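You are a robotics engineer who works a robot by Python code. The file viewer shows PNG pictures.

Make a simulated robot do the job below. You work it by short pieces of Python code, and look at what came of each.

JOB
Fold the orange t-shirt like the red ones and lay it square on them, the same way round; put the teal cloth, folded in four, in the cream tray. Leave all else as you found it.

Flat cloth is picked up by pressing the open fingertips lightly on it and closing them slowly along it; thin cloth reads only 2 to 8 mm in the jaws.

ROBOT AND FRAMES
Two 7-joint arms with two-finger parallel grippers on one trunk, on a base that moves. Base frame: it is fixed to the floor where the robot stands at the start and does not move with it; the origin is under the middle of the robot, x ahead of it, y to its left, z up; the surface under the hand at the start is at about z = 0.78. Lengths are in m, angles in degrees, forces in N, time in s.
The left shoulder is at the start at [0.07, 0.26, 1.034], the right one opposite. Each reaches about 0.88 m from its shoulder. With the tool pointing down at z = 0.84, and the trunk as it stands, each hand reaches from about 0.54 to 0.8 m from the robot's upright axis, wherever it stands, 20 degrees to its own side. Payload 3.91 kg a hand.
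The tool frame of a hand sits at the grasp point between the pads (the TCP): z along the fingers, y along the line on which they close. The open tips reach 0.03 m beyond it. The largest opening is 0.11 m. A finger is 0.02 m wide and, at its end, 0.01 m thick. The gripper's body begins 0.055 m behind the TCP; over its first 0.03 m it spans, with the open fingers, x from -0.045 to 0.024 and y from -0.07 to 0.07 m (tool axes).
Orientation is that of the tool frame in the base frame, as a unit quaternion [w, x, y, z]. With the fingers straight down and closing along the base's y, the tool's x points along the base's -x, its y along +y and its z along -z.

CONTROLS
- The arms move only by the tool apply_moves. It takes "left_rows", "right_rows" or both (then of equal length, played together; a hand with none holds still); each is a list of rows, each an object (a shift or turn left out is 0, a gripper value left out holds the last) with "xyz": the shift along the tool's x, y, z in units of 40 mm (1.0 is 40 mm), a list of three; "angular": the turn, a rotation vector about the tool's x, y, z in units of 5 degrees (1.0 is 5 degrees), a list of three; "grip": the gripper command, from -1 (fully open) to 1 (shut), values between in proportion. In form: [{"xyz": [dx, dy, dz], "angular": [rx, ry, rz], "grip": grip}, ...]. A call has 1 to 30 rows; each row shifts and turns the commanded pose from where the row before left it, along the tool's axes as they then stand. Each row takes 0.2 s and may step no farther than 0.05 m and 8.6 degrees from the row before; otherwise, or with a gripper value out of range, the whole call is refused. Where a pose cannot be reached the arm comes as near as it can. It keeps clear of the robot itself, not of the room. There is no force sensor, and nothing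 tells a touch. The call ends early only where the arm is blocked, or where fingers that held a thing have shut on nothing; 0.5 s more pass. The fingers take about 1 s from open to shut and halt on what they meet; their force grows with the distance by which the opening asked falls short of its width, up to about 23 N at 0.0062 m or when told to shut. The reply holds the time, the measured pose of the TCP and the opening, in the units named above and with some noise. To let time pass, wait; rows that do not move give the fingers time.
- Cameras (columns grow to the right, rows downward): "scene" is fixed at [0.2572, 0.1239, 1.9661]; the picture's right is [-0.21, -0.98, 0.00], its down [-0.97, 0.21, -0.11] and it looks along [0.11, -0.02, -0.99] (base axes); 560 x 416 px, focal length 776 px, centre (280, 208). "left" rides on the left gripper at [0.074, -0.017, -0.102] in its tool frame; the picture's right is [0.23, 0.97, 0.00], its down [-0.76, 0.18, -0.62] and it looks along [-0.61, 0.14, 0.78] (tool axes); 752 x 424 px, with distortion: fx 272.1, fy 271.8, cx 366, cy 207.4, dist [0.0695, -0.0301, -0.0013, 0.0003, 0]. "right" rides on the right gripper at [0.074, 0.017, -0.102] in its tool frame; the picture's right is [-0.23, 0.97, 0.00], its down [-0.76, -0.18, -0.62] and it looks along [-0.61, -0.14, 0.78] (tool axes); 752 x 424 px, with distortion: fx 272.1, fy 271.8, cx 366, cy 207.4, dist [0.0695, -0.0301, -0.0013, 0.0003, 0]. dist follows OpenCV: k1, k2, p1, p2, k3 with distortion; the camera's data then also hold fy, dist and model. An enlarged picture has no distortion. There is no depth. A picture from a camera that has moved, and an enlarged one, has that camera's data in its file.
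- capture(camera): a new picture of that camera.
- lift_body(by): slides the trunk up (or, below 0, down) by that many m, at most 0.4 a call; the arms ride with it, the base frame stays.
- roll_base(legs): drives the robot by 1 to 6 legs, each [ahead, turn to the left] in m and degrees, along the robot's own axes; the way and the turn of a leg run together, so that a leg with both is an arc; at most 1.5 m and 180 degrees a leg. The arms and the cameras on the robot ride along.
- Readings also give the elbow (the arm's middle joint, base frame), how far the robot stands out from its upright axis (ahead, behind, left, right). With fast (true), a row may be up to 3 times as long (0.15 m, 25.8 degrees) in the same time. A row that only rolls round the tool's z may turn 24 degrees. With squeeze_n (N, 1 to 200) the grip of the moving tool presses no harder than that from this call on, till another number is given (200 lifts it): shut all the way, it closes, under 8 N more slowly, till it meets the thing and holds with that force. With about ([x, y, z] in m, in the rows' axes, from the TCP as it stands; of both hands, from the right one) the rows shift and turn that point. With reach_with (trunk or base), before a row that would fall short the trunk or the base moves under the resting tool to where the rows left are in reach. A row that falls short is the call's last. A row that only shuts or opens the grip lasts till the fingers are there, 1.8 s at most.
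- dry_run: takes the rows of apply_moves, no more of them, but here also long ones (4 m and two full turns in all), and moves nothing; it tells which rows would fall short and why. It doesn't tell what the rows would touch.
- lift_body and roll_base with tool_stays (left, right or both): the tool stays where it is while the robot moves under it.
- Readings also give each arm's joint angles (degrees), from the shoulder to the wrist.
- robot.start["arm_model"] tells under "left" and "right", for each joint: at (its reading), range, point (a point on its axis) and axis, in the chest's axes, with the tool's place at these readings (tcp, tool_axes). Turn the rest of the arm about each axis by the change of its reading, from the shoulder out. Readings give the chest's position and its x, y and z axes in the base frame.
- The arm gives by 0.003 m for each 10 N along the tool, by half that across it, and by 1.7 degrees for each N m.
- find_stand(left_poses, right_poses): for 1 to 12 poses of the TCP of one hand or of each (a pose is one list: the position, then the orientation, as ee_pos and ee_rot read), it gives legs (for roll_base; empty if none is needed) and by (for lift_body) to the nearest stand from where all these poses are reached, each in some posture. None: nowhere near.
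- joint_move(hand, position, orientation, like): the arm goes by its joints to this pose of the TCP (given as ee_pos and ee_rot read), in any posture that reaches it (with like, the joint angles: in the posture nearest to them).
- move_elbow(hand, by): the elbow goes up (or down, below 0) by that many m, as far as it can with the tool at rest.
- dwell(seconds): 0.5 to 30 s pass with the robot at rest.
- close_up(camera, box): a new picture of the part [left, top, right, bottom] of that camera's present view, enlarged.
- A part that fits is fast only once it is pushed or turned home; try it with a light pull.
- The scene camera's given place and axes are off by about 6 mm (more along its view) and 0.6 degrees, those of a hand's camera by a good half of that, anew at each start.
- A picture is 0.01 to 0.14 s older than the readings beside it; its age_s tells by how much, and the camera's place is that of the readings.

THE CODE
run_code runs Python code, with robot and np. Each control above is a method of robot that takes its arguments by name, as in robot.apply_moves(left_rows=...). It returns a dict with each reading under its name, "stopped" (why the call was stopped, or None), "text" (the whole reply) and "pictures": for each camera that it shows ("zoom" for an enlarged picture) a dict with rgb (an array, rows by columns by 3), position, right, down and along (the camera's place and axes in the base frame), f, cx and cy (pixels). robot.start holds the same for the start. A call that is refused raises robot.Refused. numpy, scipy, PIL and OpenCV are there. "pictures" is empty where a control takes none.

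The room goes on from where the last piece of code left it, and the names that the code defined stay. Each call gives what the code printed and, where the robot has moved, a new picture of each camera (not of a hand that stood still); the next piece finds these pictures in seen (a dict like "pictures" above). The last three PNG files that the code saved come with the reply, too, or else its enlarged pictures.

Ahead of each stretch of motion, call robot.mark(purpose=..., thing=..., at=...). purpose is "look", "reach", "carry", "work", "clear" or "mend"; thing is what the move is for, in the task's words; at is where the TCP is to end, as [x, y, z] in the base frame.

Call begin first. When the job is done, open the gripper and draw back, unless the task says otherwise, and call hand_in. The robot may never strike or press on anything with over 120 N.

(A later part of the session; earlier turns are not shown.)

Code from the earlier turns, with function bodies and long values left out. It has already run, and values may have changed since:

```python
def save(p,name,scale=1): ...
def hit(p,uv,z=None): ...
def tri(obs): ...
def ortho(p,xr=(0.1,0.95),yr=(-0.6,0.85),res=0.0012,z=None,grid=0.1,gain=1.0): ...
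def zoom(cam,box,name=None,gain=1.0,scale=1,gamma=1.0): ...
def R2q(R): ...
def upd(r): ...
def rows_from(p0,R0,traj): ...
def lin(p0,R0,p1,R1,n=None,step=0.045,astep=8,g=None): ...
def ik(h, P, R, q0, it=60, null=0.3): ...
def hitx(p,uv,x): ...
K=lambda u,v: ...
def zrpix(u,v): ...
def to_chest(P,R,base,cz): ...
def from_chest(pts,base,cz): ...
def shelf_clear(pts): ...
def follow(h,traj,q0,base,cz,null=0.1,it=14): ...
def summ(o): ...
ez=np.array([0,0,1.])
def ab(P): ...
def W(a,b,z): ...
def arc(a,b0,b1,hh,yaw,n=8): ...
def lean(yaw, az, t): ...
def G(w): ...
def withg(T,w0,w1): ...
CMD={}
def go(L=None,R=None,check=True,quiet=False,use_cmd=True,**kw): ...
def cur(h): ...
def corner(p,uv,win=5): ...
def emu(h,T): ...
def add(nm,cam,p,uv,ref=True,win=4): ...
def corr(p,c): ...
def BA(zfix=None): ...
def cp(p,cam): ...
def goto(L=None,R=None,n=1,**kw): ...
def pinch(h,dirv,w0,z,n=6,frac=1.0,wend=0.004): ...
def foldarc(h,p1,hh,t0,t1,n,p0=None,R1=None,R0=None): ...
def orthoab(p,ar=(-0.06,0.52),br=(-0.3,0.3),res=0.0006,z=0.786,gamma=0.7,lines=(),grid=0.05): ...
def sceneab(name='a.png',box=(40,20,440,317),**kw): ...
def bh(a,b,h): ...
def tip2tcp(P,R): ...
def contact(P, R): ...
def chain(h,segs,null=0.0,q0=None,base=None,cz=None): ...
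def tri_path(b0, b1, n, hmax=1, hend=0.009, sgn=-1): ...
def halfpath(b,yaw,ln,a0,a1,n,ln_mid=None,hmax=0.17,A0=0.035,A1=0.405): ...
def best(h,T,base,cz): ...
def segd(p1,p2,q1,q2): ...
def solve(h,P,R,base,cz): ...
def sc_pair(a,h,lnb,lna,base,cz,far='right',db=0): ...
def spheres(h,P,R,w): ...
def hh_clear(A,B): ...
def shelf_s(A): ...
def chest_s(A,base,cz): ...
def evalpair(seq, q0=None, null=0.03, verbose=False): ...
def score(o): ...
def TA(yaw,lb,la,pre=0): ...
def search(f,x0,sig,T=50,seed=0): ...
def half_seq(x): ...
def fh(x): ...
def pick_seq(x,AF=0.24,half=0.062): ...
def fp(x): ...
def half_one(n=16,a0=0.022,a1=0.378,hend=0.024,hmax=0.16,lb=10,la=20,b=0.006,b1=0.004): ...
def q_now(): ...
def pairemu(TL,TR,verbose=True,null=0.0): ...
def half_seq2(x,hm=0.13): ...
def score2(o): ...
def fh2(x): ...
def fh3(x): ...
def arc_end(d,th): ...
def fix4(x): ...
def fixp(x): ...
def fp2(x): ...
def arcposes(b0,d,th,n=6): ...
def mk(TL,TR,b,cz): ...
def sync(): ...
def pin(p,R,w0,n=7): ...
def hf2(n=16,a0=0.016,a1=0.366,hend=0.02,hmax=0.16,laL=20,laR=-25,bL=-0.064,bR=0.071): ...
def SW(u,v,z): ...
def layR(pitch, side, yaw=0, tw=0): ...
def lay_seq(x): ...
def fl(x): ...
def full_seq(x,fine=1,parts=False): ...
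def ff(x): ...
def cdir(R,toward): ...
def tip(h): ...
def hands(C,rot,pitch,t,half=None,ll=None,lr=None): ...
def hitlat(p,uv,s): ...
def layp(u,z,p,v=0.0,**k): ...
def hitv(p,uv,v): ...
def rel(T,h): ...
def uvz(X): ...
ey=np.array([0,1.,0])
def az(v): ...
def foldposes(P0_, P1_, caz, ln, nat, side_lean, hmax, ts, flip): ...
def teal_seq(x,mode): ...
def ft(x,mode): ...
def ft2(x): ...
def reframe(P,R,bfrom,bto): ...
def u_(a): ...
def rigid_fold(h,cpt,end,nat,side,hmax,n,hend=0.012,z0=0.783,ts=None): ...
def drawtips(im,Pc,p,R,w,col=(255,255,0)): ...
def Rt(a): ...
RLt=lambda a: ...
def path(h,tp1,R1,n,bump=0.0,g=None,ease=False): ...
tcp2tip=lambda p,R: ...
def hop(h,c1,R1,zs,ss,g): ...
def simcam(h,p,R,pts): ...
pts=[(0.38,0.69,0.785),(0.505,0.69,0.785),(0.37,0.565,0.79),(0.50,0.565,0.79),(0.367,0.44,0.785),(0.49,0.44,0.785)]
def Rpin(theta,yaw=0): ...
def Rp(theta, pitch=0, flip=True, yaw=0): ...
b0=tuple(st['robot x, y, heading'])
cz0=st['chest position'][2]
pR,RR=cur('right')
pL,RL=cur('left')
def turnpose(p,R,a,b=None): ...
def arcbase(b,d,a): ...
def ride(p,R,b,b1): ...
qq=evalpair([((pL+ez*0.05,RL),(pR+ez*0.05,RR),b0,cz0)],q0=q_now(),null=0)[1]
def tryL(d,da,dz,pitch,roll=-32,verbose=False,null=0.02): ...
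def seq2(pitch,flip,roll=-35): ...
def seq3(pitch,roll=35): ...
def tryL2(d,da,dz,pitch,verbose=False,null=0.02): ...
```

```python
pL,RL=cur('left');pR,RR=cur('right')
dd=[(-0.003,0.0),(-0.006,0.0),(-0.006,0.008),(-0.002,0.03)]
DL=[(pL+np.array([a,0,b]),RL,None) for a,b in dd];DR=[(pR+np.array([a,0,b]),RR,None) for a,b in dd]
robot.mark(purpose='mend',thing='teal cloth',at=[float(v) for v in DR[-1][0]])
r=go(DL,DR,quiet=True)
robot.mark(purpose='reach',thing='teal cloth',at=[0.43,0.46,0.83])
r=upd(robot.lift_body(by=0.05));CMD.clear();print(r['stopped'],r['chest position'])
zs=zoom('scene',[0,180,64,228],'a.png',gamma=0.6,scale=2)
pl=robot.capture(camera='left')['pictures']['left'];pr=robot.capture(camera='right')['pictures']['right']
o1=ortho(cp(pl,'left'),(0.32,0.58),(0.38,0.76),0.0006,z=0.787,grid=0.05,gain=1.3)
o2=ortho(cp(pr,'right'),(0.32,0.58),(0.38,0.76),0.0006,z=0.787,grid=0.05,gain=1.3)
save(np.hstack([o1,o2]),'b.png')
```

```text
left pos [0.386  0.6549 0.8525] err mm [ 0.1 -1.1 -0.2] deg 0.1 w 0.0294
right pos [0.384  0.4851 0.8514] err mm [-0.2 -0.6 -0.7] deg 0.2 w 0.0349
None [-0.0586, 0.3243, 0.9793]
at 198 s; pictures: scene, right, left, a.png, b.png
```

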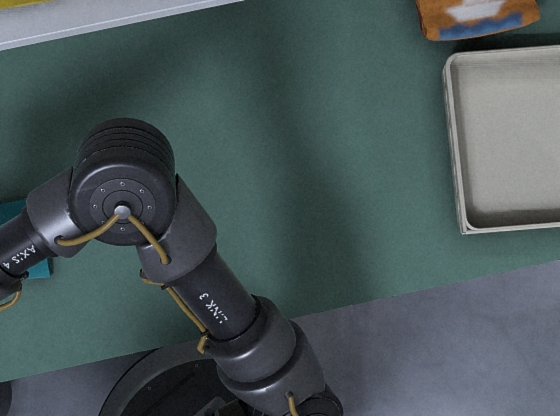

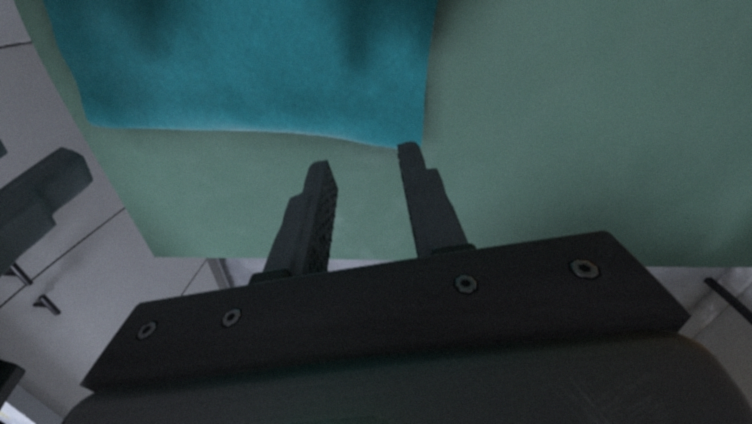

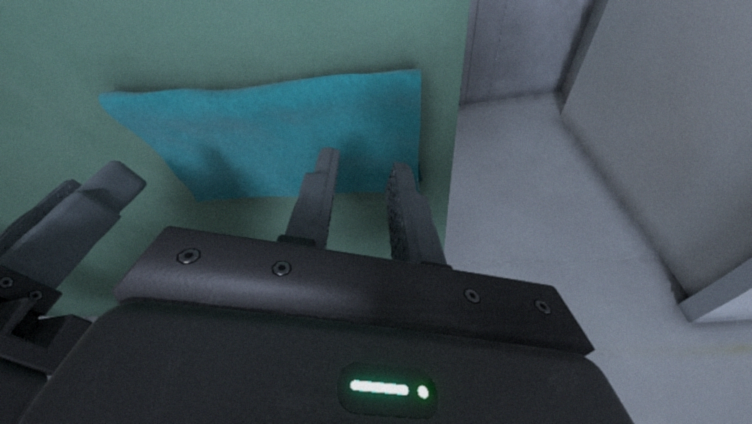

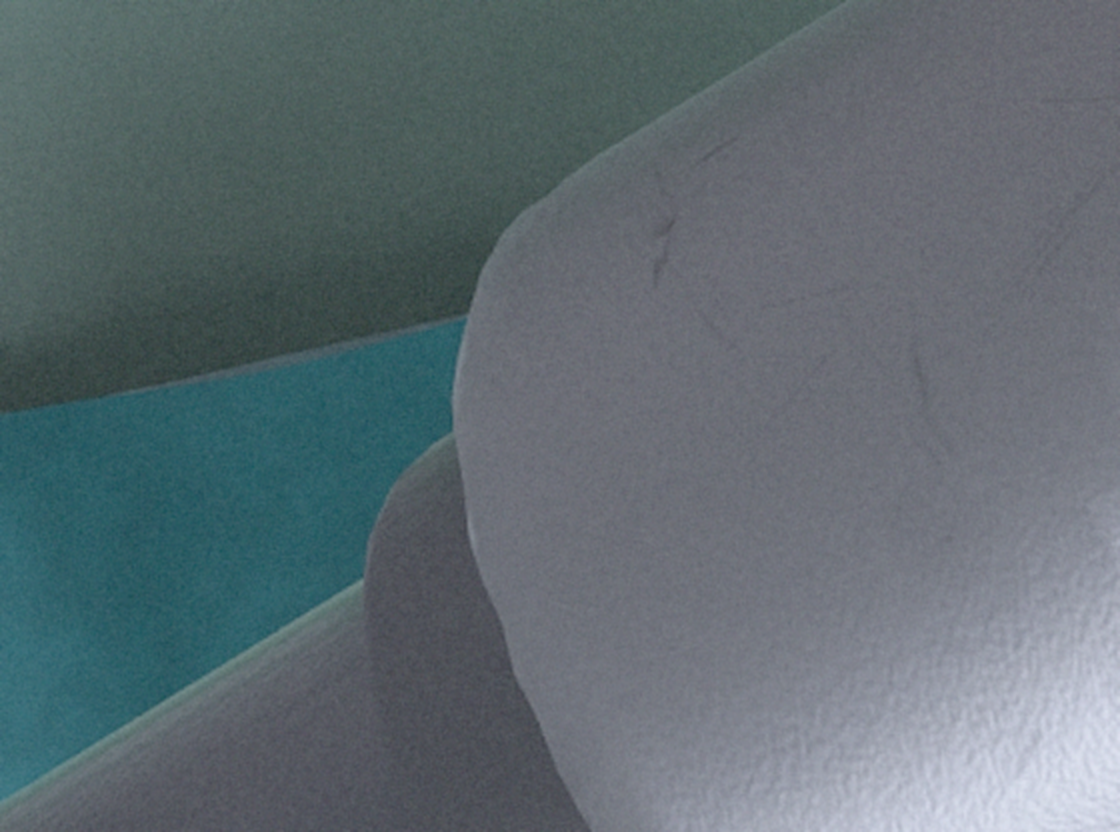

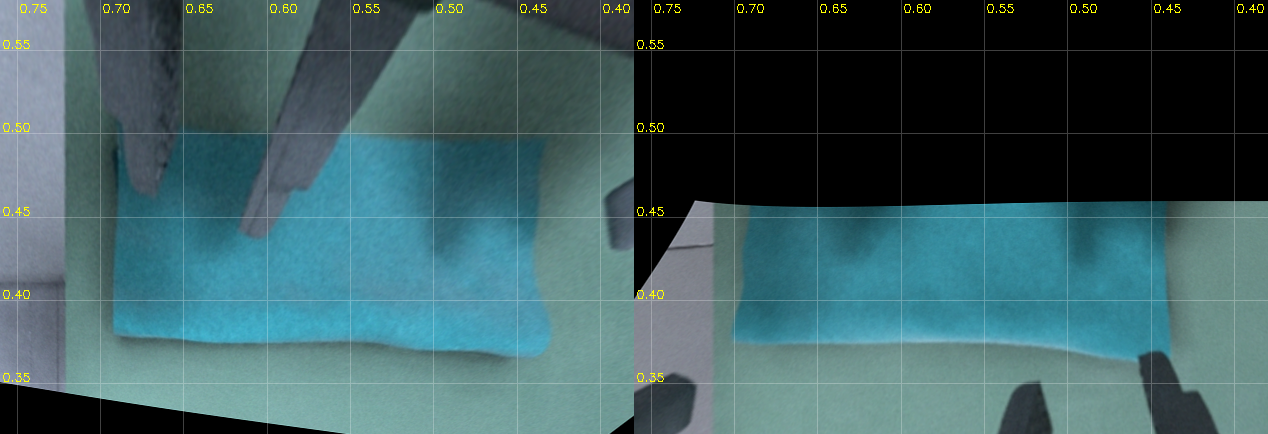

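```python
plL=pl  # keep this view of the left end
zLend=zoom('left',[360,50,460,210],'c.png',gamma=0.7,scale=1.5)
r=upd(robot.roll_base(legs=[[-0.04,-18]]));CMD.clear();print(r['stopped'],r['robot x, y, heading'],r['chest position']);sync()
print(tip('left'),tip('right'))
zs=zoom('scene',[0,180,140,285],'a.png',gamma=0.6,scale=2)
pl=robot.capture(camera='left')['pictures']['left'];pr=robot.capture(camera='right')['pictures']['right']
o1=ortho(cp(pl,'left'),(0.32,0.58),(0.38,0.76),0.0006,z=0.787,grid=0.05,gain=1.3)
o2=ortho(cp(pr,'right'),(0.32,0.58),(0.38,0.76),0.0006,z=0.787,grid=0.05,gain=1.3)
save(np.hstack([o1,o2]),'b.png')
```

```text
None [-0.0997, 0.3117, 9.9] [-0.0965, 0.3117, 0.9793]
[0.43413675 0.48381985 0.87325864] [0.37679485 0.32676662 0.87067353]
at 199 s; pictures: scene, right, left, c.png, a.png, b.png
```

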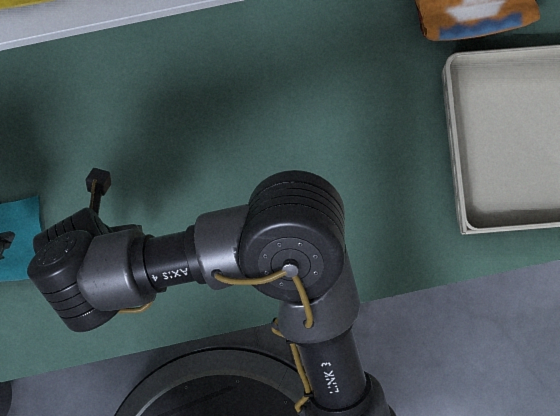

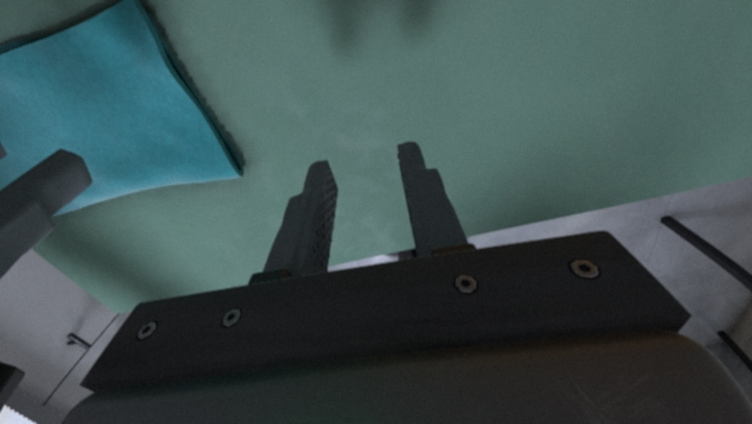

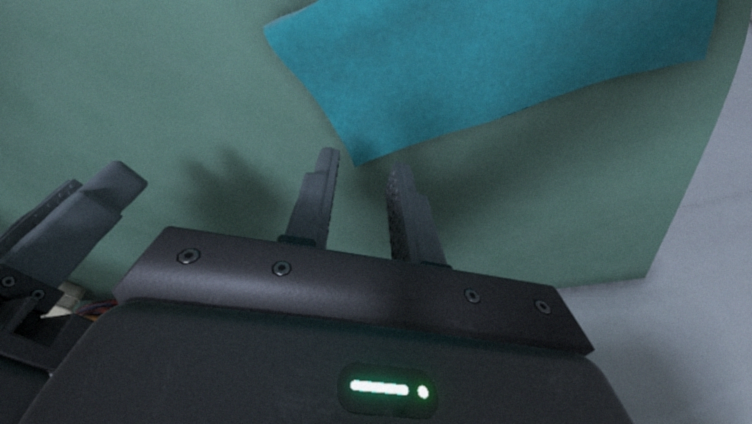

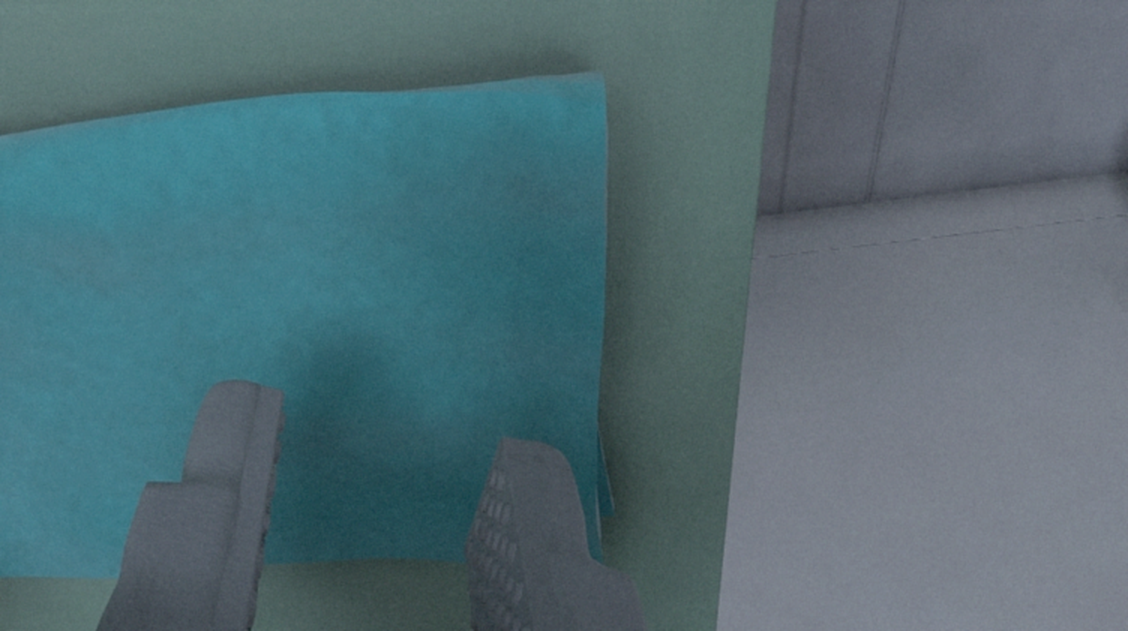

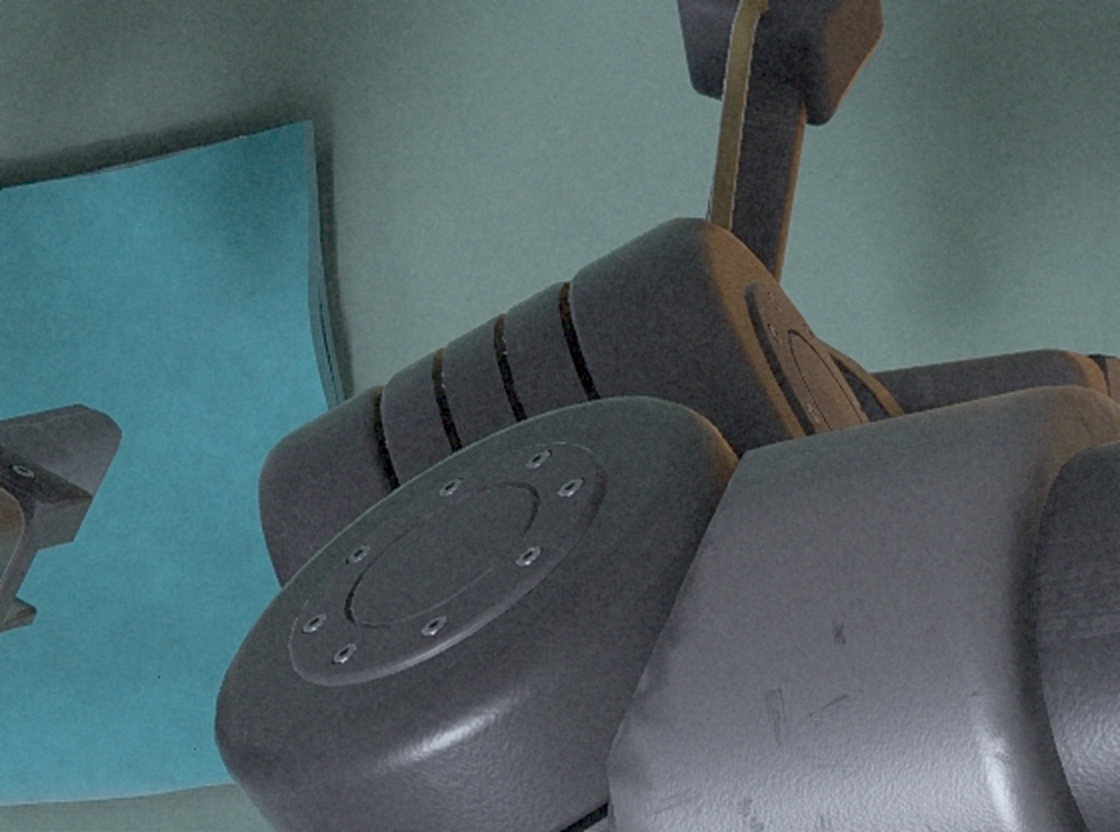

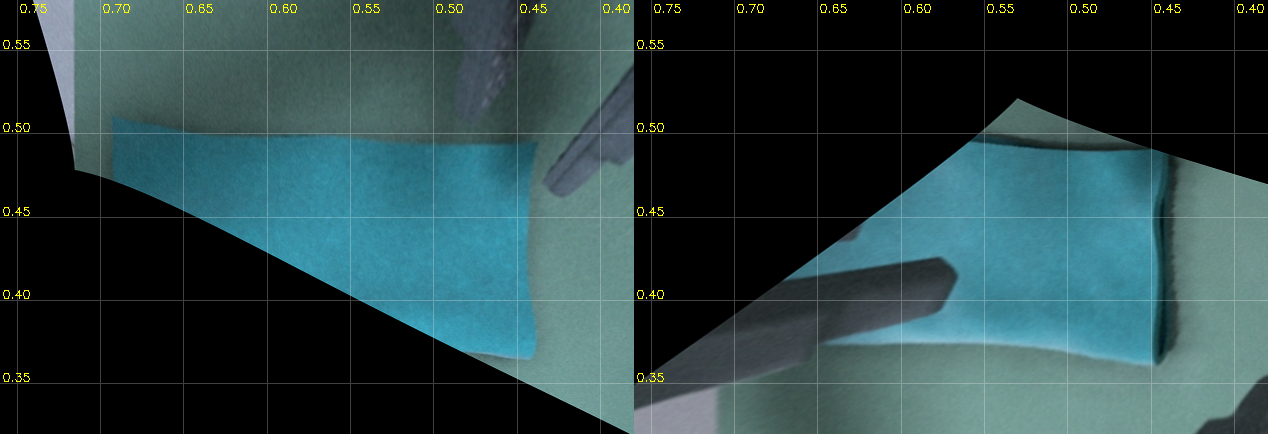

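```python
zr=zoom('right',[100,0,280,190],'a.png',gamma=0.55,scale=1.6)
zl=zoom('left',[240,0,400,180],'b.png',gamma=0.7,scale=1.6)
A=cp(zLend,'left')
print('left end: fold corner',hit(A,(603/1.5,72/1.5),0.789),'bottom corner',hit(A,(613/1.5,515/1.5),0.784),'top corner',hit(A,(601/1.5,560/1.5),0.786),'mid',hit(A,(606/1.5,300/1.5),0.787))
```

```text
left end: fold corner [0.37842609 0.69211621 0.789     ] bottom corner [0.49462214 0.69363256 0.784     ] top corner [0.50936873 0.69020749 0.786     ] mid [0.42712595 0.69229728 0.787     ]
at 199 s; pictures: a.png, b.png
```

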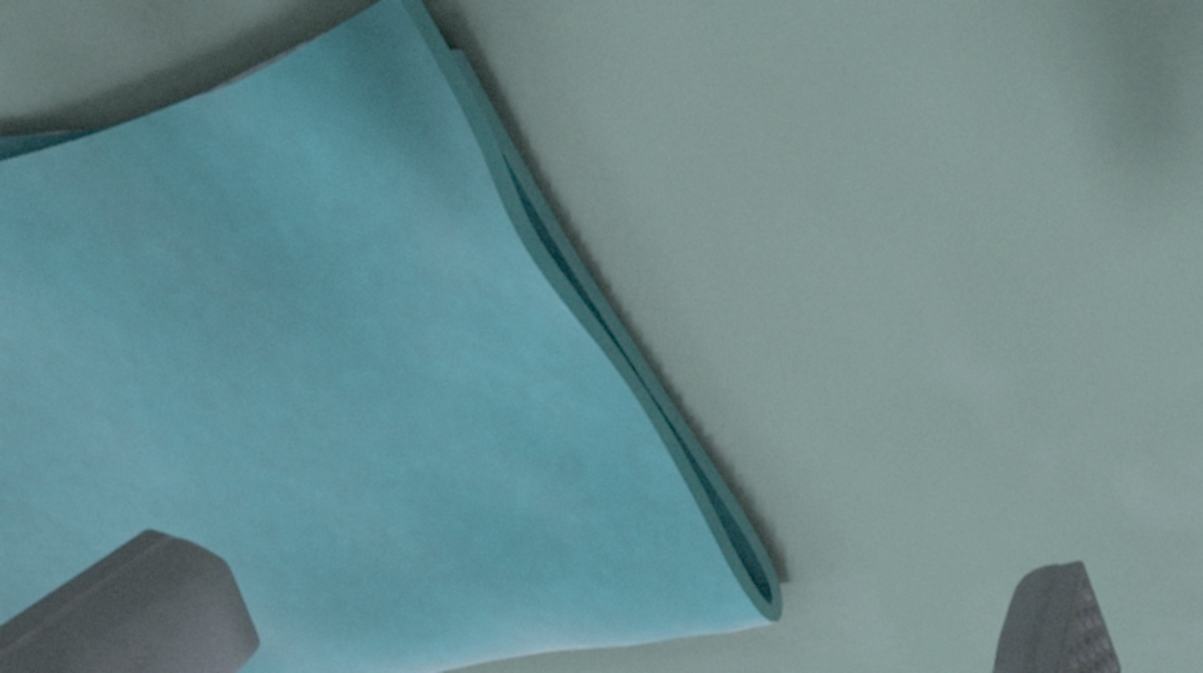

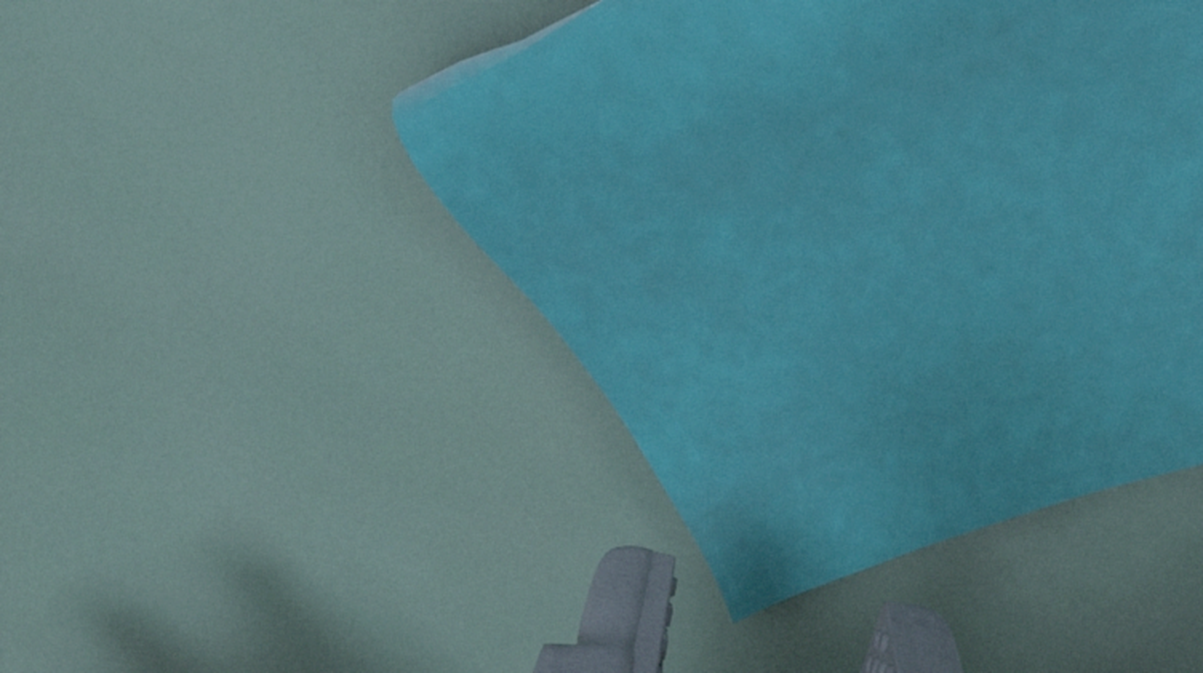

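```python
B=cp(zr,'right');A=cp(zl,'left')
for uv in[(465,50),(545,208),(600,293),(655,372),(700,440),(745,512)]: print('bottom edge foot',hit(B,np.array(uv)/1.6,0.781).round(4))
print('fold corner',tri([(B,(772/1.6,620/1.6)),(A,(393/1.6,100/1.6))]))
for uv in[(393,100),(470,235),(560,335),(640,447),(735,623)]: print('top edge',hit(A,np.array(uv)/1.6,0.789).round(4))
print(hit(cp(zs,'scene'),(305/2,122/2),0.789))
```

```text
bottom edge foot [0.4812 0.4408 0.781 ]
bottom edge foot [0.4547 0.444  0.781 ]
bottom edge foot [0.4379 0.4435 0.781 ]
bottom edge foot [0.4206 0.4422 0.781 ]
bottom edge foot [0.4046 0.4414 0.781 ]
bottom edge foot [0.3864 0.4412 0.781 ]
fold corner (array([0.3638026 , 0.44423255, 0.7912938 ]), [0.0010851269296555774, 0.001085126929655443])
top edge [0.365  0.4436 0.789 ]
top edge [0.3887 0.4408 0.789 ]
top edge [0.4122 0.4445 0.789 ]
top edge [0.441  0.4451 0.789 ]
top edge [0.4949 0.4392 0.789 ]
[0.48983417 0.44175832 0.789     ]
at 199 s; pictures: none, as the robot has not moved
```

```python
def pushpose(I,w,theta,pitch,yaw=0):
    # I: lowest corner of the inner (+y) finger's pad; the outer (-y) finger is the lower one
    R=Rp(-theta,pitch,False,yaw);c=-R.apply([0,1,0]);x=R.apply([1,0,0])
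    tp=np.array(I)+c*w/2+ez*abs(x[2])*0.009
    return tip2tcp(tp,R),R
I2=np.array([0.428,0.476,0.7848]);w0=0.038;PIT=2
th=lambda w,dz=0.0055,cap=11:min(cap,np.degrees(np.arcsin(dz/(w+0.01))))
p1,R1=pushpose(I2,w0,th(w0),PIT)
TL=path('left',p1+0.03*R1.apply([0,0,1])+ez*0.016,R1,6,g=G(w0))
RRo=Rp(-22,12,True,-4);tRo=np.array([0.385,0.275,0.865])
print(simcam('right',tip2tcp(tRo,RRo),RRo,pts).tolist())
TR=path('right',tRo,RRo,4,g=G(0.035));TR+= [TR[-1]]*2
PN=[(p1+ez*0.004,R1,G(w0)),(p1,R1,G(w0))]
for w in np.linspace(w0,0.009,7)[1:]:
    p_,R_=pushpose(I2,w,th(w),PIT);PN.append((p_,R_,G(w)))
PN.append((p_,R_,1.0))
sync();o=pairemu(TL+PN,TR)
print(robot.dry_run(left_rows=rows_from(*cur('left'),TL+PN))['text'])
```

```text
[[156.0, 186.0], [101.0, 103.0], [202.0, 185.0], [141.0, 81.0], [272.0, 175.0], [215.0, 53.0]]
L e0.000 m 14 sh0.144 ch0.221 | R e0.000 m 18 sh0.180 ch0.209 | hh 0.034 [ 122   13 -107   95  -70   23  130] [ 129   15 -107  114  -66   24   25]
L e0.000 m 12 sh0.149 ch0.218 | R e0.000 m 21 sh0.183 ch0.207 | hh 0.046 [ 121   11 -107   94  -72   22  137] [ 128   21 -106  120  -63   18   27]
L e0.000 m 10 sh0.153 ch0.215 | R e0.000 m 19 sh0.184 ch0.206 | hh 0.058 [ 119    8 -107   93  -74   22  144] [ 128   27 -105  125  -61   13   28]
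L e0.000 m  8 sh0.157 ch0.212 | R e0.000 m 14 sh0.188 ch0.202 | hh 0.073 [ 118    6 -108   91  -76   22  150] [ 127   33 -105  130  -59    7   28]
L e0.000 m  6 sh0.162 ch0.210 | R e0.000 m 14 sh0.188 ch0.202 | hh 0.069 [ 117    3 -109   88  -78   22  156] [ 127   33 -105  130  -59    7   28]
L e0.000 m  5 sh0.167 ch0.209 | R e0.000 m 14 sh0.188 ch0.202 | hh 0.069 [ 115    0 -109   85  -79   23  162] [ 127   33 -105  130  -59    7   28]
L e0.000 m  5 sh0.176 ch0.213 | R e0.000 m 14 sh0.188 ch0.202 | hh 0.074 [ 114    0 -110   85  -79   22  162] [ 127   33 -105  130  -59    7   28]
L e0.000 m  6 sh0.179 ch0.214 | R e0.000 m 14 sh0.188 ch0.202 | hh 0.076 [ 114    0 -110   86  -78   21  162] [ 127   33 -105  130  -59    7   28]
L e0.000 m  5 sh0.179 ch0.213 | R e0.000 m 14 sh0.188 ch0.202 | hh 0.076 [ 114    0 -110   85  -79   21  162] [ 127   33 -105  130  -59    7   28]
L e0.000 m  5 sh0.180 ch0.212 | R e0.000 m 14 sh0.188 ch0.202 | hh 0.075 [ 114    0 -111   85  -79   21  162] [ 127   33 -105  130  -59    7   28]
L e0.000 m  4 sh0.180 ch0.210 | R e0.000 m 14 sh0.188 ch0.202 | hh 0.073 [ 114   -1 -111   85  -80   22  162] [ 127   33 -105  130  -59    7   28]
L e0.000 m  3 sh0.181 ch0.208 | R e0.000 m 14 sh0.188 ch0.202 | hh 0.070 [ 115   -2 -112   84  -81   22  162] [ 127   33 -105  130  -59    7   28]
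L e0.000 m  3 sh0.180 ch0.209 | R e0.000 m 14 sh0.188 ch0.202 | hh 0.072 [ 115   -2 -112   85  -81   22  162] [ 127   33 -105  130  -59    7   28]
L e0.000 m  3 sh0.180 ch0.209 | R e0.000 m 14 sh0.188 ch0.202 | hh 0.074 [ 115   -1 -112   85  -81   22  161] [ 127   33 -105  130  -59    7   28]
L e0.000 m  3 sh0.180 ch0.209 | R e0.000 m 14 sh0.188 ch0.202 | hh 0.074 [ 115   -1 -112   85  -81   22  161] [ 127   33 -105  130  -59    7   28]
min: err 0.000 margin 3 shelf 0.144 chest 0.202 hh 0.034
every row is in reach
at 199 s; pictures: scene
```

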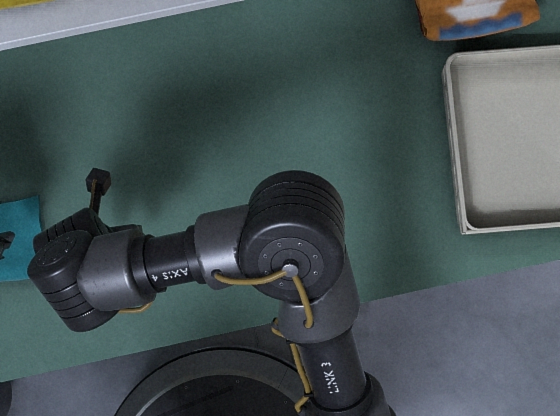

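```python
robot.mark(purpose='reach',thing='teal cloth',at=[float(v) for v in p1])
r=go(TL,TR)
zl=zoom('left',[250,40,490,240]);im=np.clip(255*(zl['rgb']/255.)**0.7,0,255).astype(np.uint8)
drawtips(im,cp(zl,'left'),p1,R1,w0);save(im,'a.png',1.5)
zr=zoom('right',[110,30,330,210]);im=np.clip(255*(zr['rgb']/255.)**0.6,0,255).astype(np.uint8)
drawtips(im,cp(zr,'right'),p1,R1,w0);save(im,'b.png',1.5)
```

```text
left pos [0.4278 0.4524 0.8286] err mm [ 0.8 -1.3 -0.1] deg 0.2 w 0.0376
right pos [0.379  0.2632 0.8919] err mm [ 1.  -1.3 -0.3] deg 0.3 w 0.0349
   left q [118.9, -1.0, -115.5, 86.4, -72.5, 26.7, 164.3] elb [0.265, 0.604, 1.15]
   right q [126.4, 32.8, -104.6, 129.5, -59.1, 7.1, 27.5] elb [0.318, -0.063, 1.172]
   base [-0.0997, 0.3117, 9.9] chest [-0.0964, 0.3109, 0.9797] t 201.5
at 202 s; pictures: scene, right, left, a.png, b.png
```

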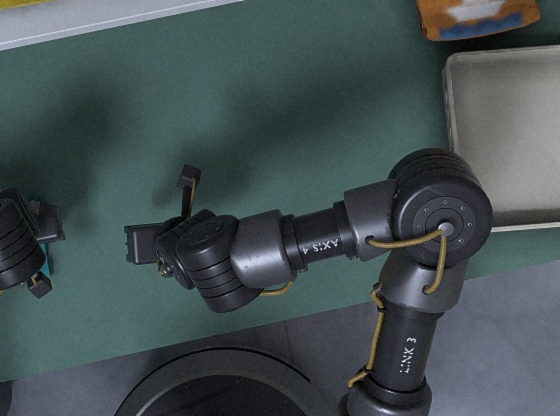

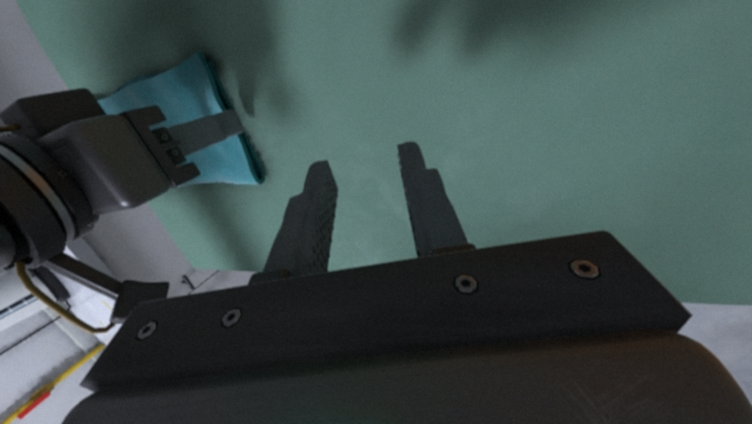

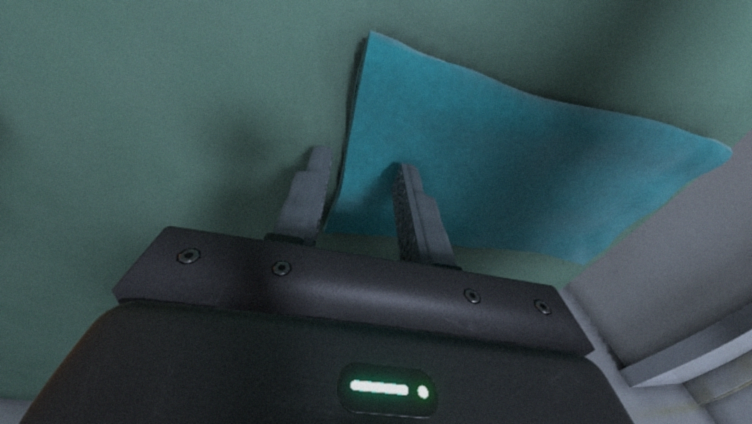

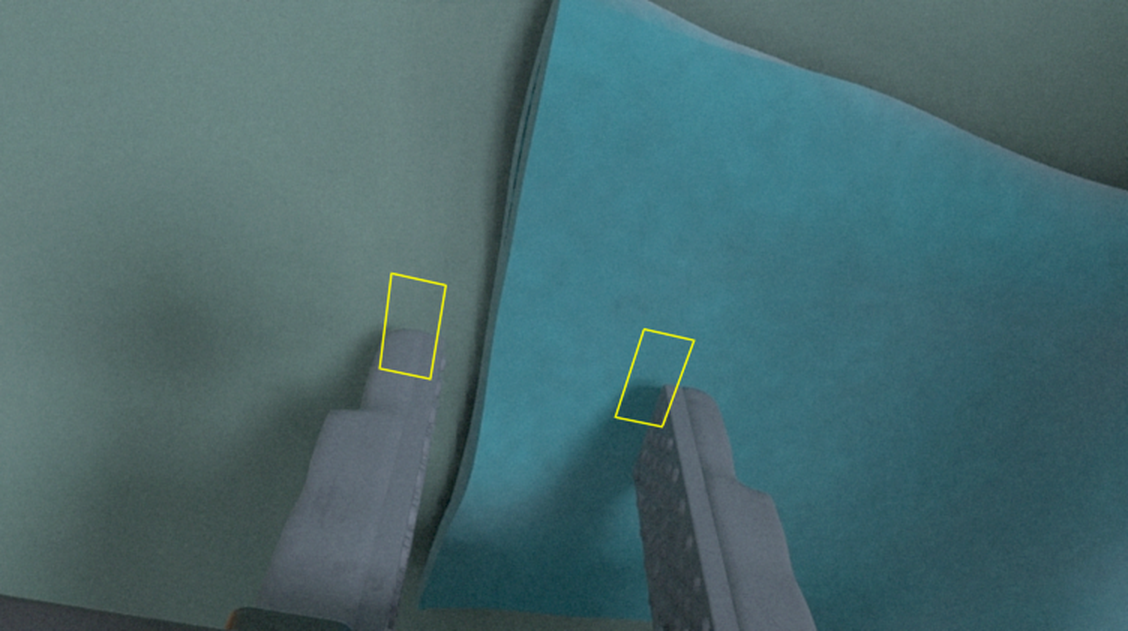

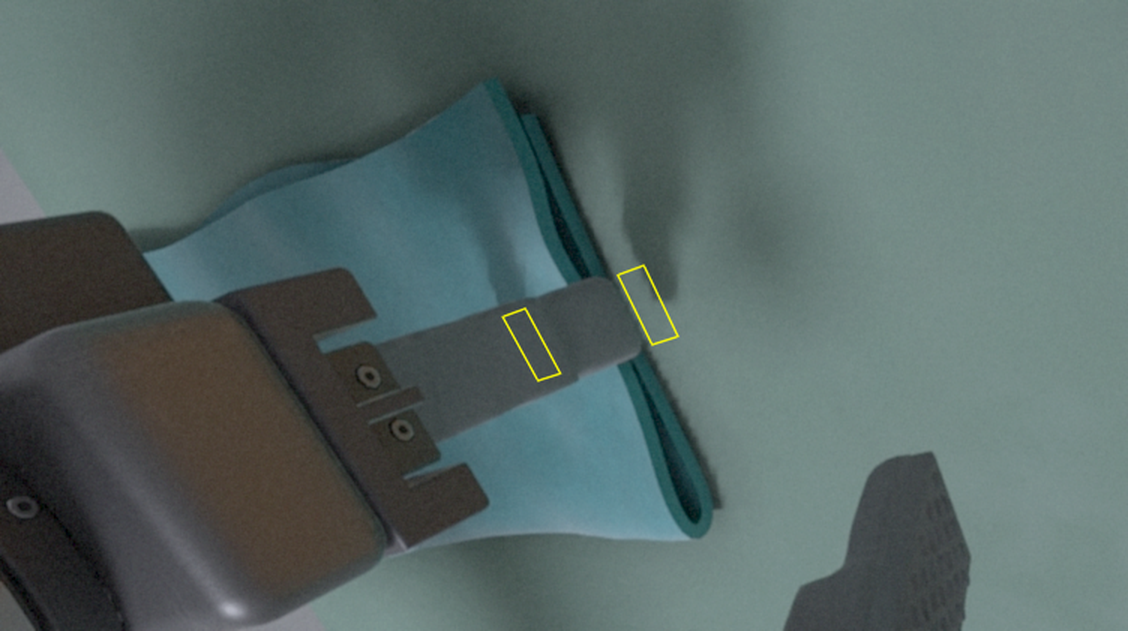

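```python
I2=np.array([0.428,0.480,0.7845])
p1,R1=pushpose(I2,w0,th(w0),PIT)
PN=[(p1+ez*0.004,R1,G(w0)),(p1,R1,G(w0))]
for w in np.linspace(w0,0.009,7)[1:]:
    p_,R_=pushpose(I2,w,th(w),PIT);PN.append((p_,R_,G(w)))
PN.append((p_,R_,1.0))
robot.mark(purpose='reach',thing='teal cloth',at=[float(v) for v in p_])
r=go(PN,None)
zl=zoom('left',[250,40,490,240],'a.png',gamma=0.7,scale=1.5)
zr=zoom('right',[110,30,330,210],'b.png',gamma=0.6,scale=1.5)
```

```text
left pos [0.4274 0.468  0.8147] err mm [ 0.4 -1.9  1.3] deg 0.2 w 0.0101
   left q [118.0, -2.2, -117.8, 86.4, -74.3, 25.0, 163.2] elb [0.269, 0.597, 1.144]
   right q [126.3, 32.8, -104.6, 129.5, -59.1, 7.1, 27.5] elb [0.318, -0.063, 1.172]
   base [-0.0997, 0.3117, 9.9] chest [-0.097, 0.3107, 0.9797] t 204.2
at 204 s; pictures: scene, left, a.png, b.png
```

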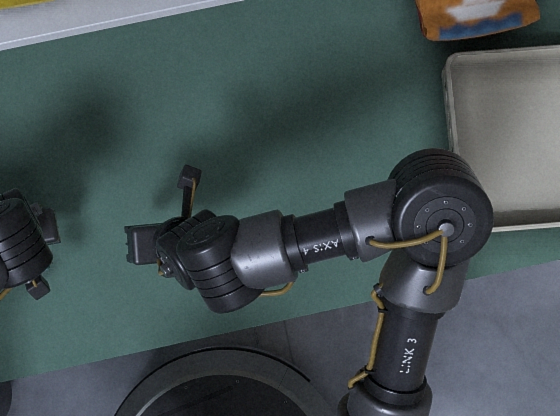

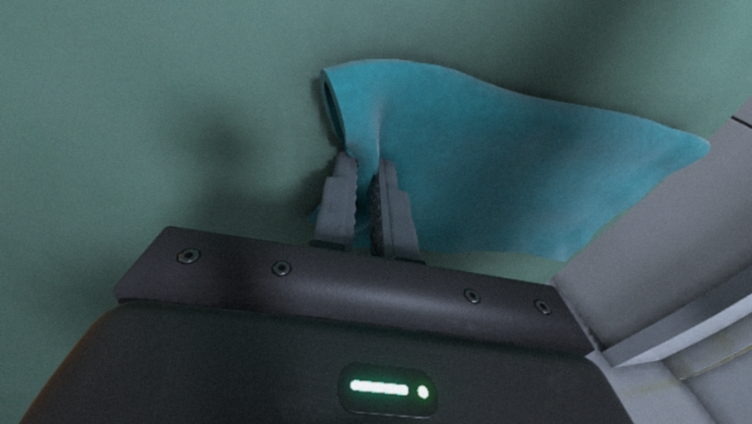

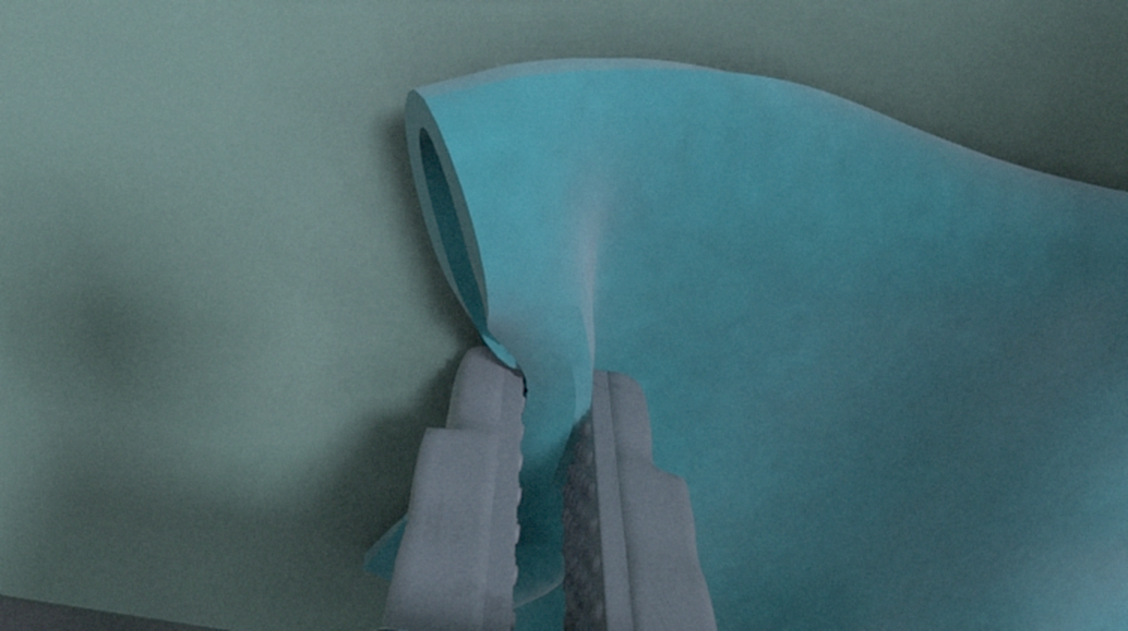

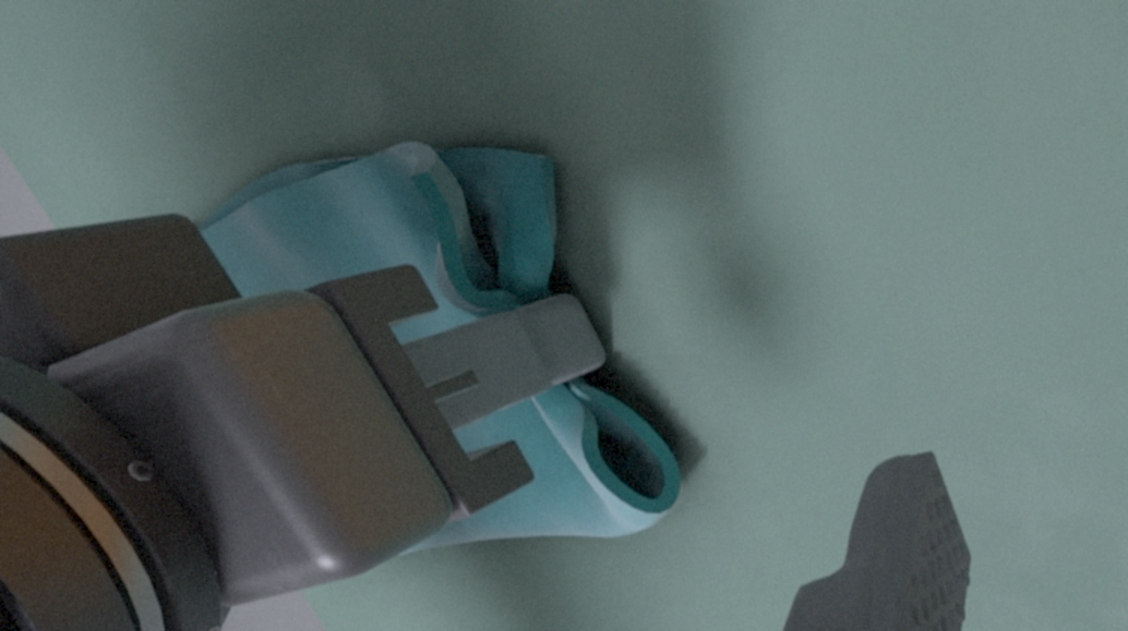

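```python
t0=tip('left');print(t0)
way=[(0.479,0.797,-9),(0.486,0.813,-5),(0.498,0.830,0),(0.514,0.844,5),(0.534,0.854,11),(0.556,0.858,17),(0.578,0.855,22),(0.597,0.847,26),(0.612,0.836,30)]
def fp(y,z,a):
    s=np.clip((y-0.475)/(0.637-0.475),0,1);R=Rp(a,PIT,False,-3*s)
    return (tip2tcp(np.array([0.428+0.011*s,y,z]),R),R,None)
TL=[fp(*w) for w in way]
sync();o=pairemu(TL,None,verbose=False)
robot.mark(purpose='work',thing='teal cloth',at=[float(v) for v in fp(0.637,0.815,35)[0]])
r=go(TL,None)
zl=zoom('left',[220,20,560,290],'a.png',gamma=0.7,scale=1.5)
zr=zoom('right',[60,40,280,220],'b.png',gamma=0.6,scale=1.5)
```

```text
[0.428      0.47558268 0.78394968]
min: err 0.000 margin 9 shelf 0.127 chest 0.202 hh 0.084
left pos [0.4378 0.6264 0.8619] err mm [ 0.9 -0.6 -0.1] deg 0.2 w 0.0099
   left q [114.5, 36.0, -112.2, 85.1, -60.2, 42.0, 137.0] elb [0.187, 0.827, 1.103]
   right q [126.3, 32.8, -104.6, 129.5, -59.1, 7.0, 27.5] elb [0.318, -0.063, 1.172]
   base [-0.0997, 0.3117, 9.9] chest [-0.0966, 0.3109, 0.9798] t 206.5
at 207 s; pictures: scene, left, a.png, b.png
```

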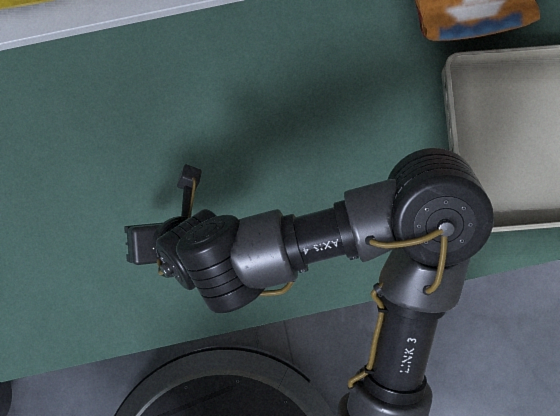

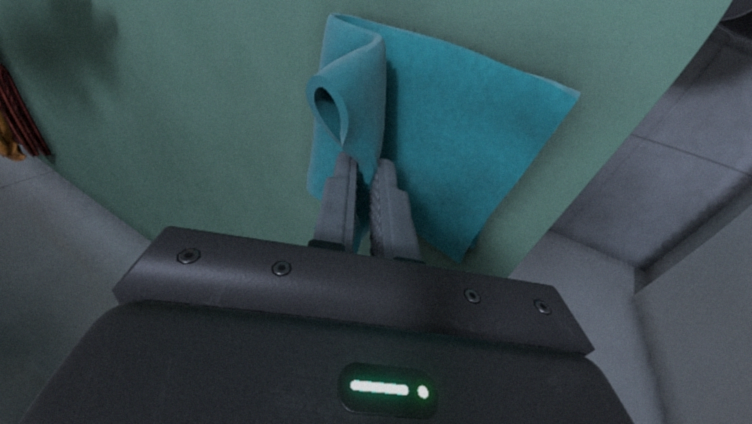

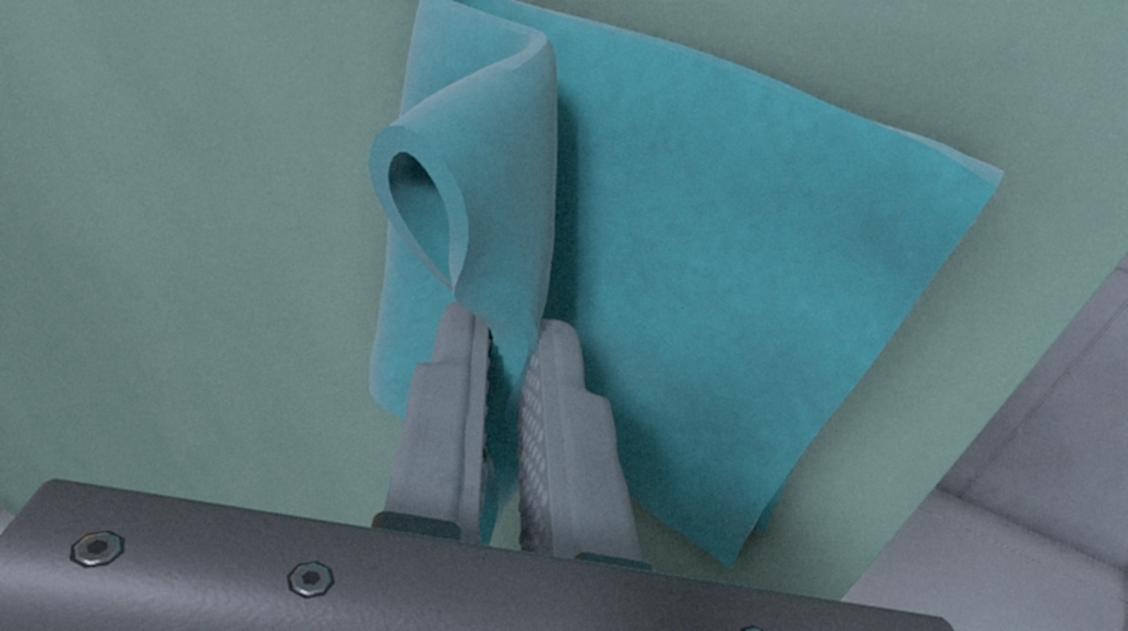

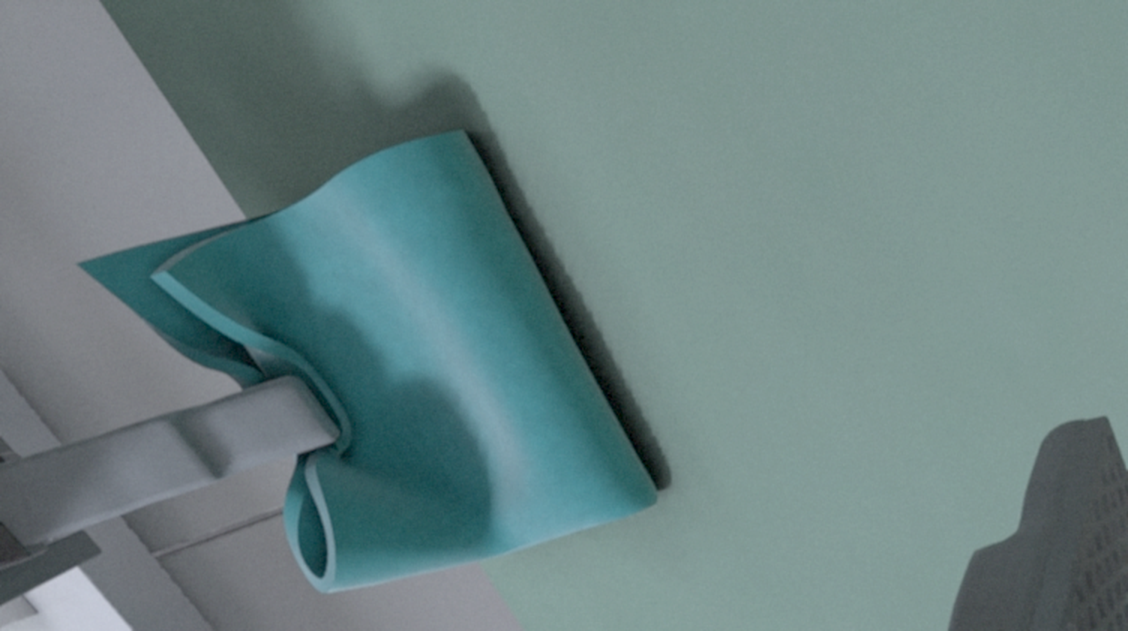

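```python
A=cp(zl,'left');B=cp(zr,'right')
pl=robot.capture(camera='left')['pictures']['left'];PL=cp(pl,'left')
print('fold near',tri([(PL,(329,15)),(B,(657/1.5,497/1.5))]))
print('fold far',tri([(A,(371/1.5,392/1.5)),(B,(465/1.5,131/1.5))]))
print('loop corner',tri([(A,(395/1.5,125/1.5)),(B,(325/1.5,590/1.5))]))
print('knee',tri([(A,(540/1.5,35/1.5)),(B,(500/1.5,553/1.5))]))
print('left end',hit(A,(1002/1.5,173/1.5),0.789),hit(A,(733/1.5,567/1.5),0.786),hit(A,(768/1.5,532/1.5),0.783))
print('shadow line',hit(B,(670/1.5,485/1.5),0.781),hit(B,(480/1.5,125/1.5),0.781))
print(tip('left'))
```

```text
fold near (array([0.37654523, 0.54767017, 0.79069932]), [0.0008994833950351449, 0.0008994833950350187])
fold far (array([0.50225878, 0.54347437, 0.79316461]), [0.007884796967009666, 0.007884796967009661])
loop corner (array([0.38610142, 0.6005654 , 0.86943355]), [0.0004686029950836194, 0.0004686029950836687])
knee (array([0.37463067, 0.59942921, 0.82186891]), [0.0005756067517532235, 0.0005756067517532929])
left end [0.37882028 0.6922676  0.789     ] [0.51111448 0.68971197 0.786     ] [0.49346248 0.69329052 0.783     ]
shadow line [0.37670183 0.55320099 0.781     ] [0.49805938 0.5459436  0.781     ]
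[0.43730247 0.612      0.836     ]
at 207 s; pictures: none, as the robot has not moved
```

```python
way=[(0.624,0.832,34),(0.634,0.828,37),(0.642,0.824,40),(0.648,0.820,42)]
TL=[fp(*w) for w in way]
sync();o=pairemu(TL,None,verbose=False)
robot.mark(purpose='work',thing='teal cloth',at=[float(v) for v in TL[-1][0]])
r=go(TL,None)
zl=zoom('left',[200,0,560,290],'a.png',gamma=0.7,scale=1.5)
zr=zoom('right',[60,60,260,220],'b.png',gamma=0.6,scale=1.5)
```

```text
min: err 0.000 margin 14 shelf 0.159 chest 0.202 hh 0.303
left pos [0.4395 0.6673 0.8431] err mm [ 0.5 -0.8  0.8] deg 0.2 w 0.0101
   left q [109.0, 41.3, -112.5, 77.8, -56.4, 51.9, 128.5] elb [0.174, 0.855, 1.067]
   right q [126.3, 32.8, -104.6, 129.5, -59.1, 7.0, 27.5] elb [0.318, -0.063, 1.172]
   base [-0.0997, 0.3117, 9.9] chest [-0.0967, 0.3111, 0.9798] t 207.9
at 208 s; pictures: scene, left, a.png, b.png
```

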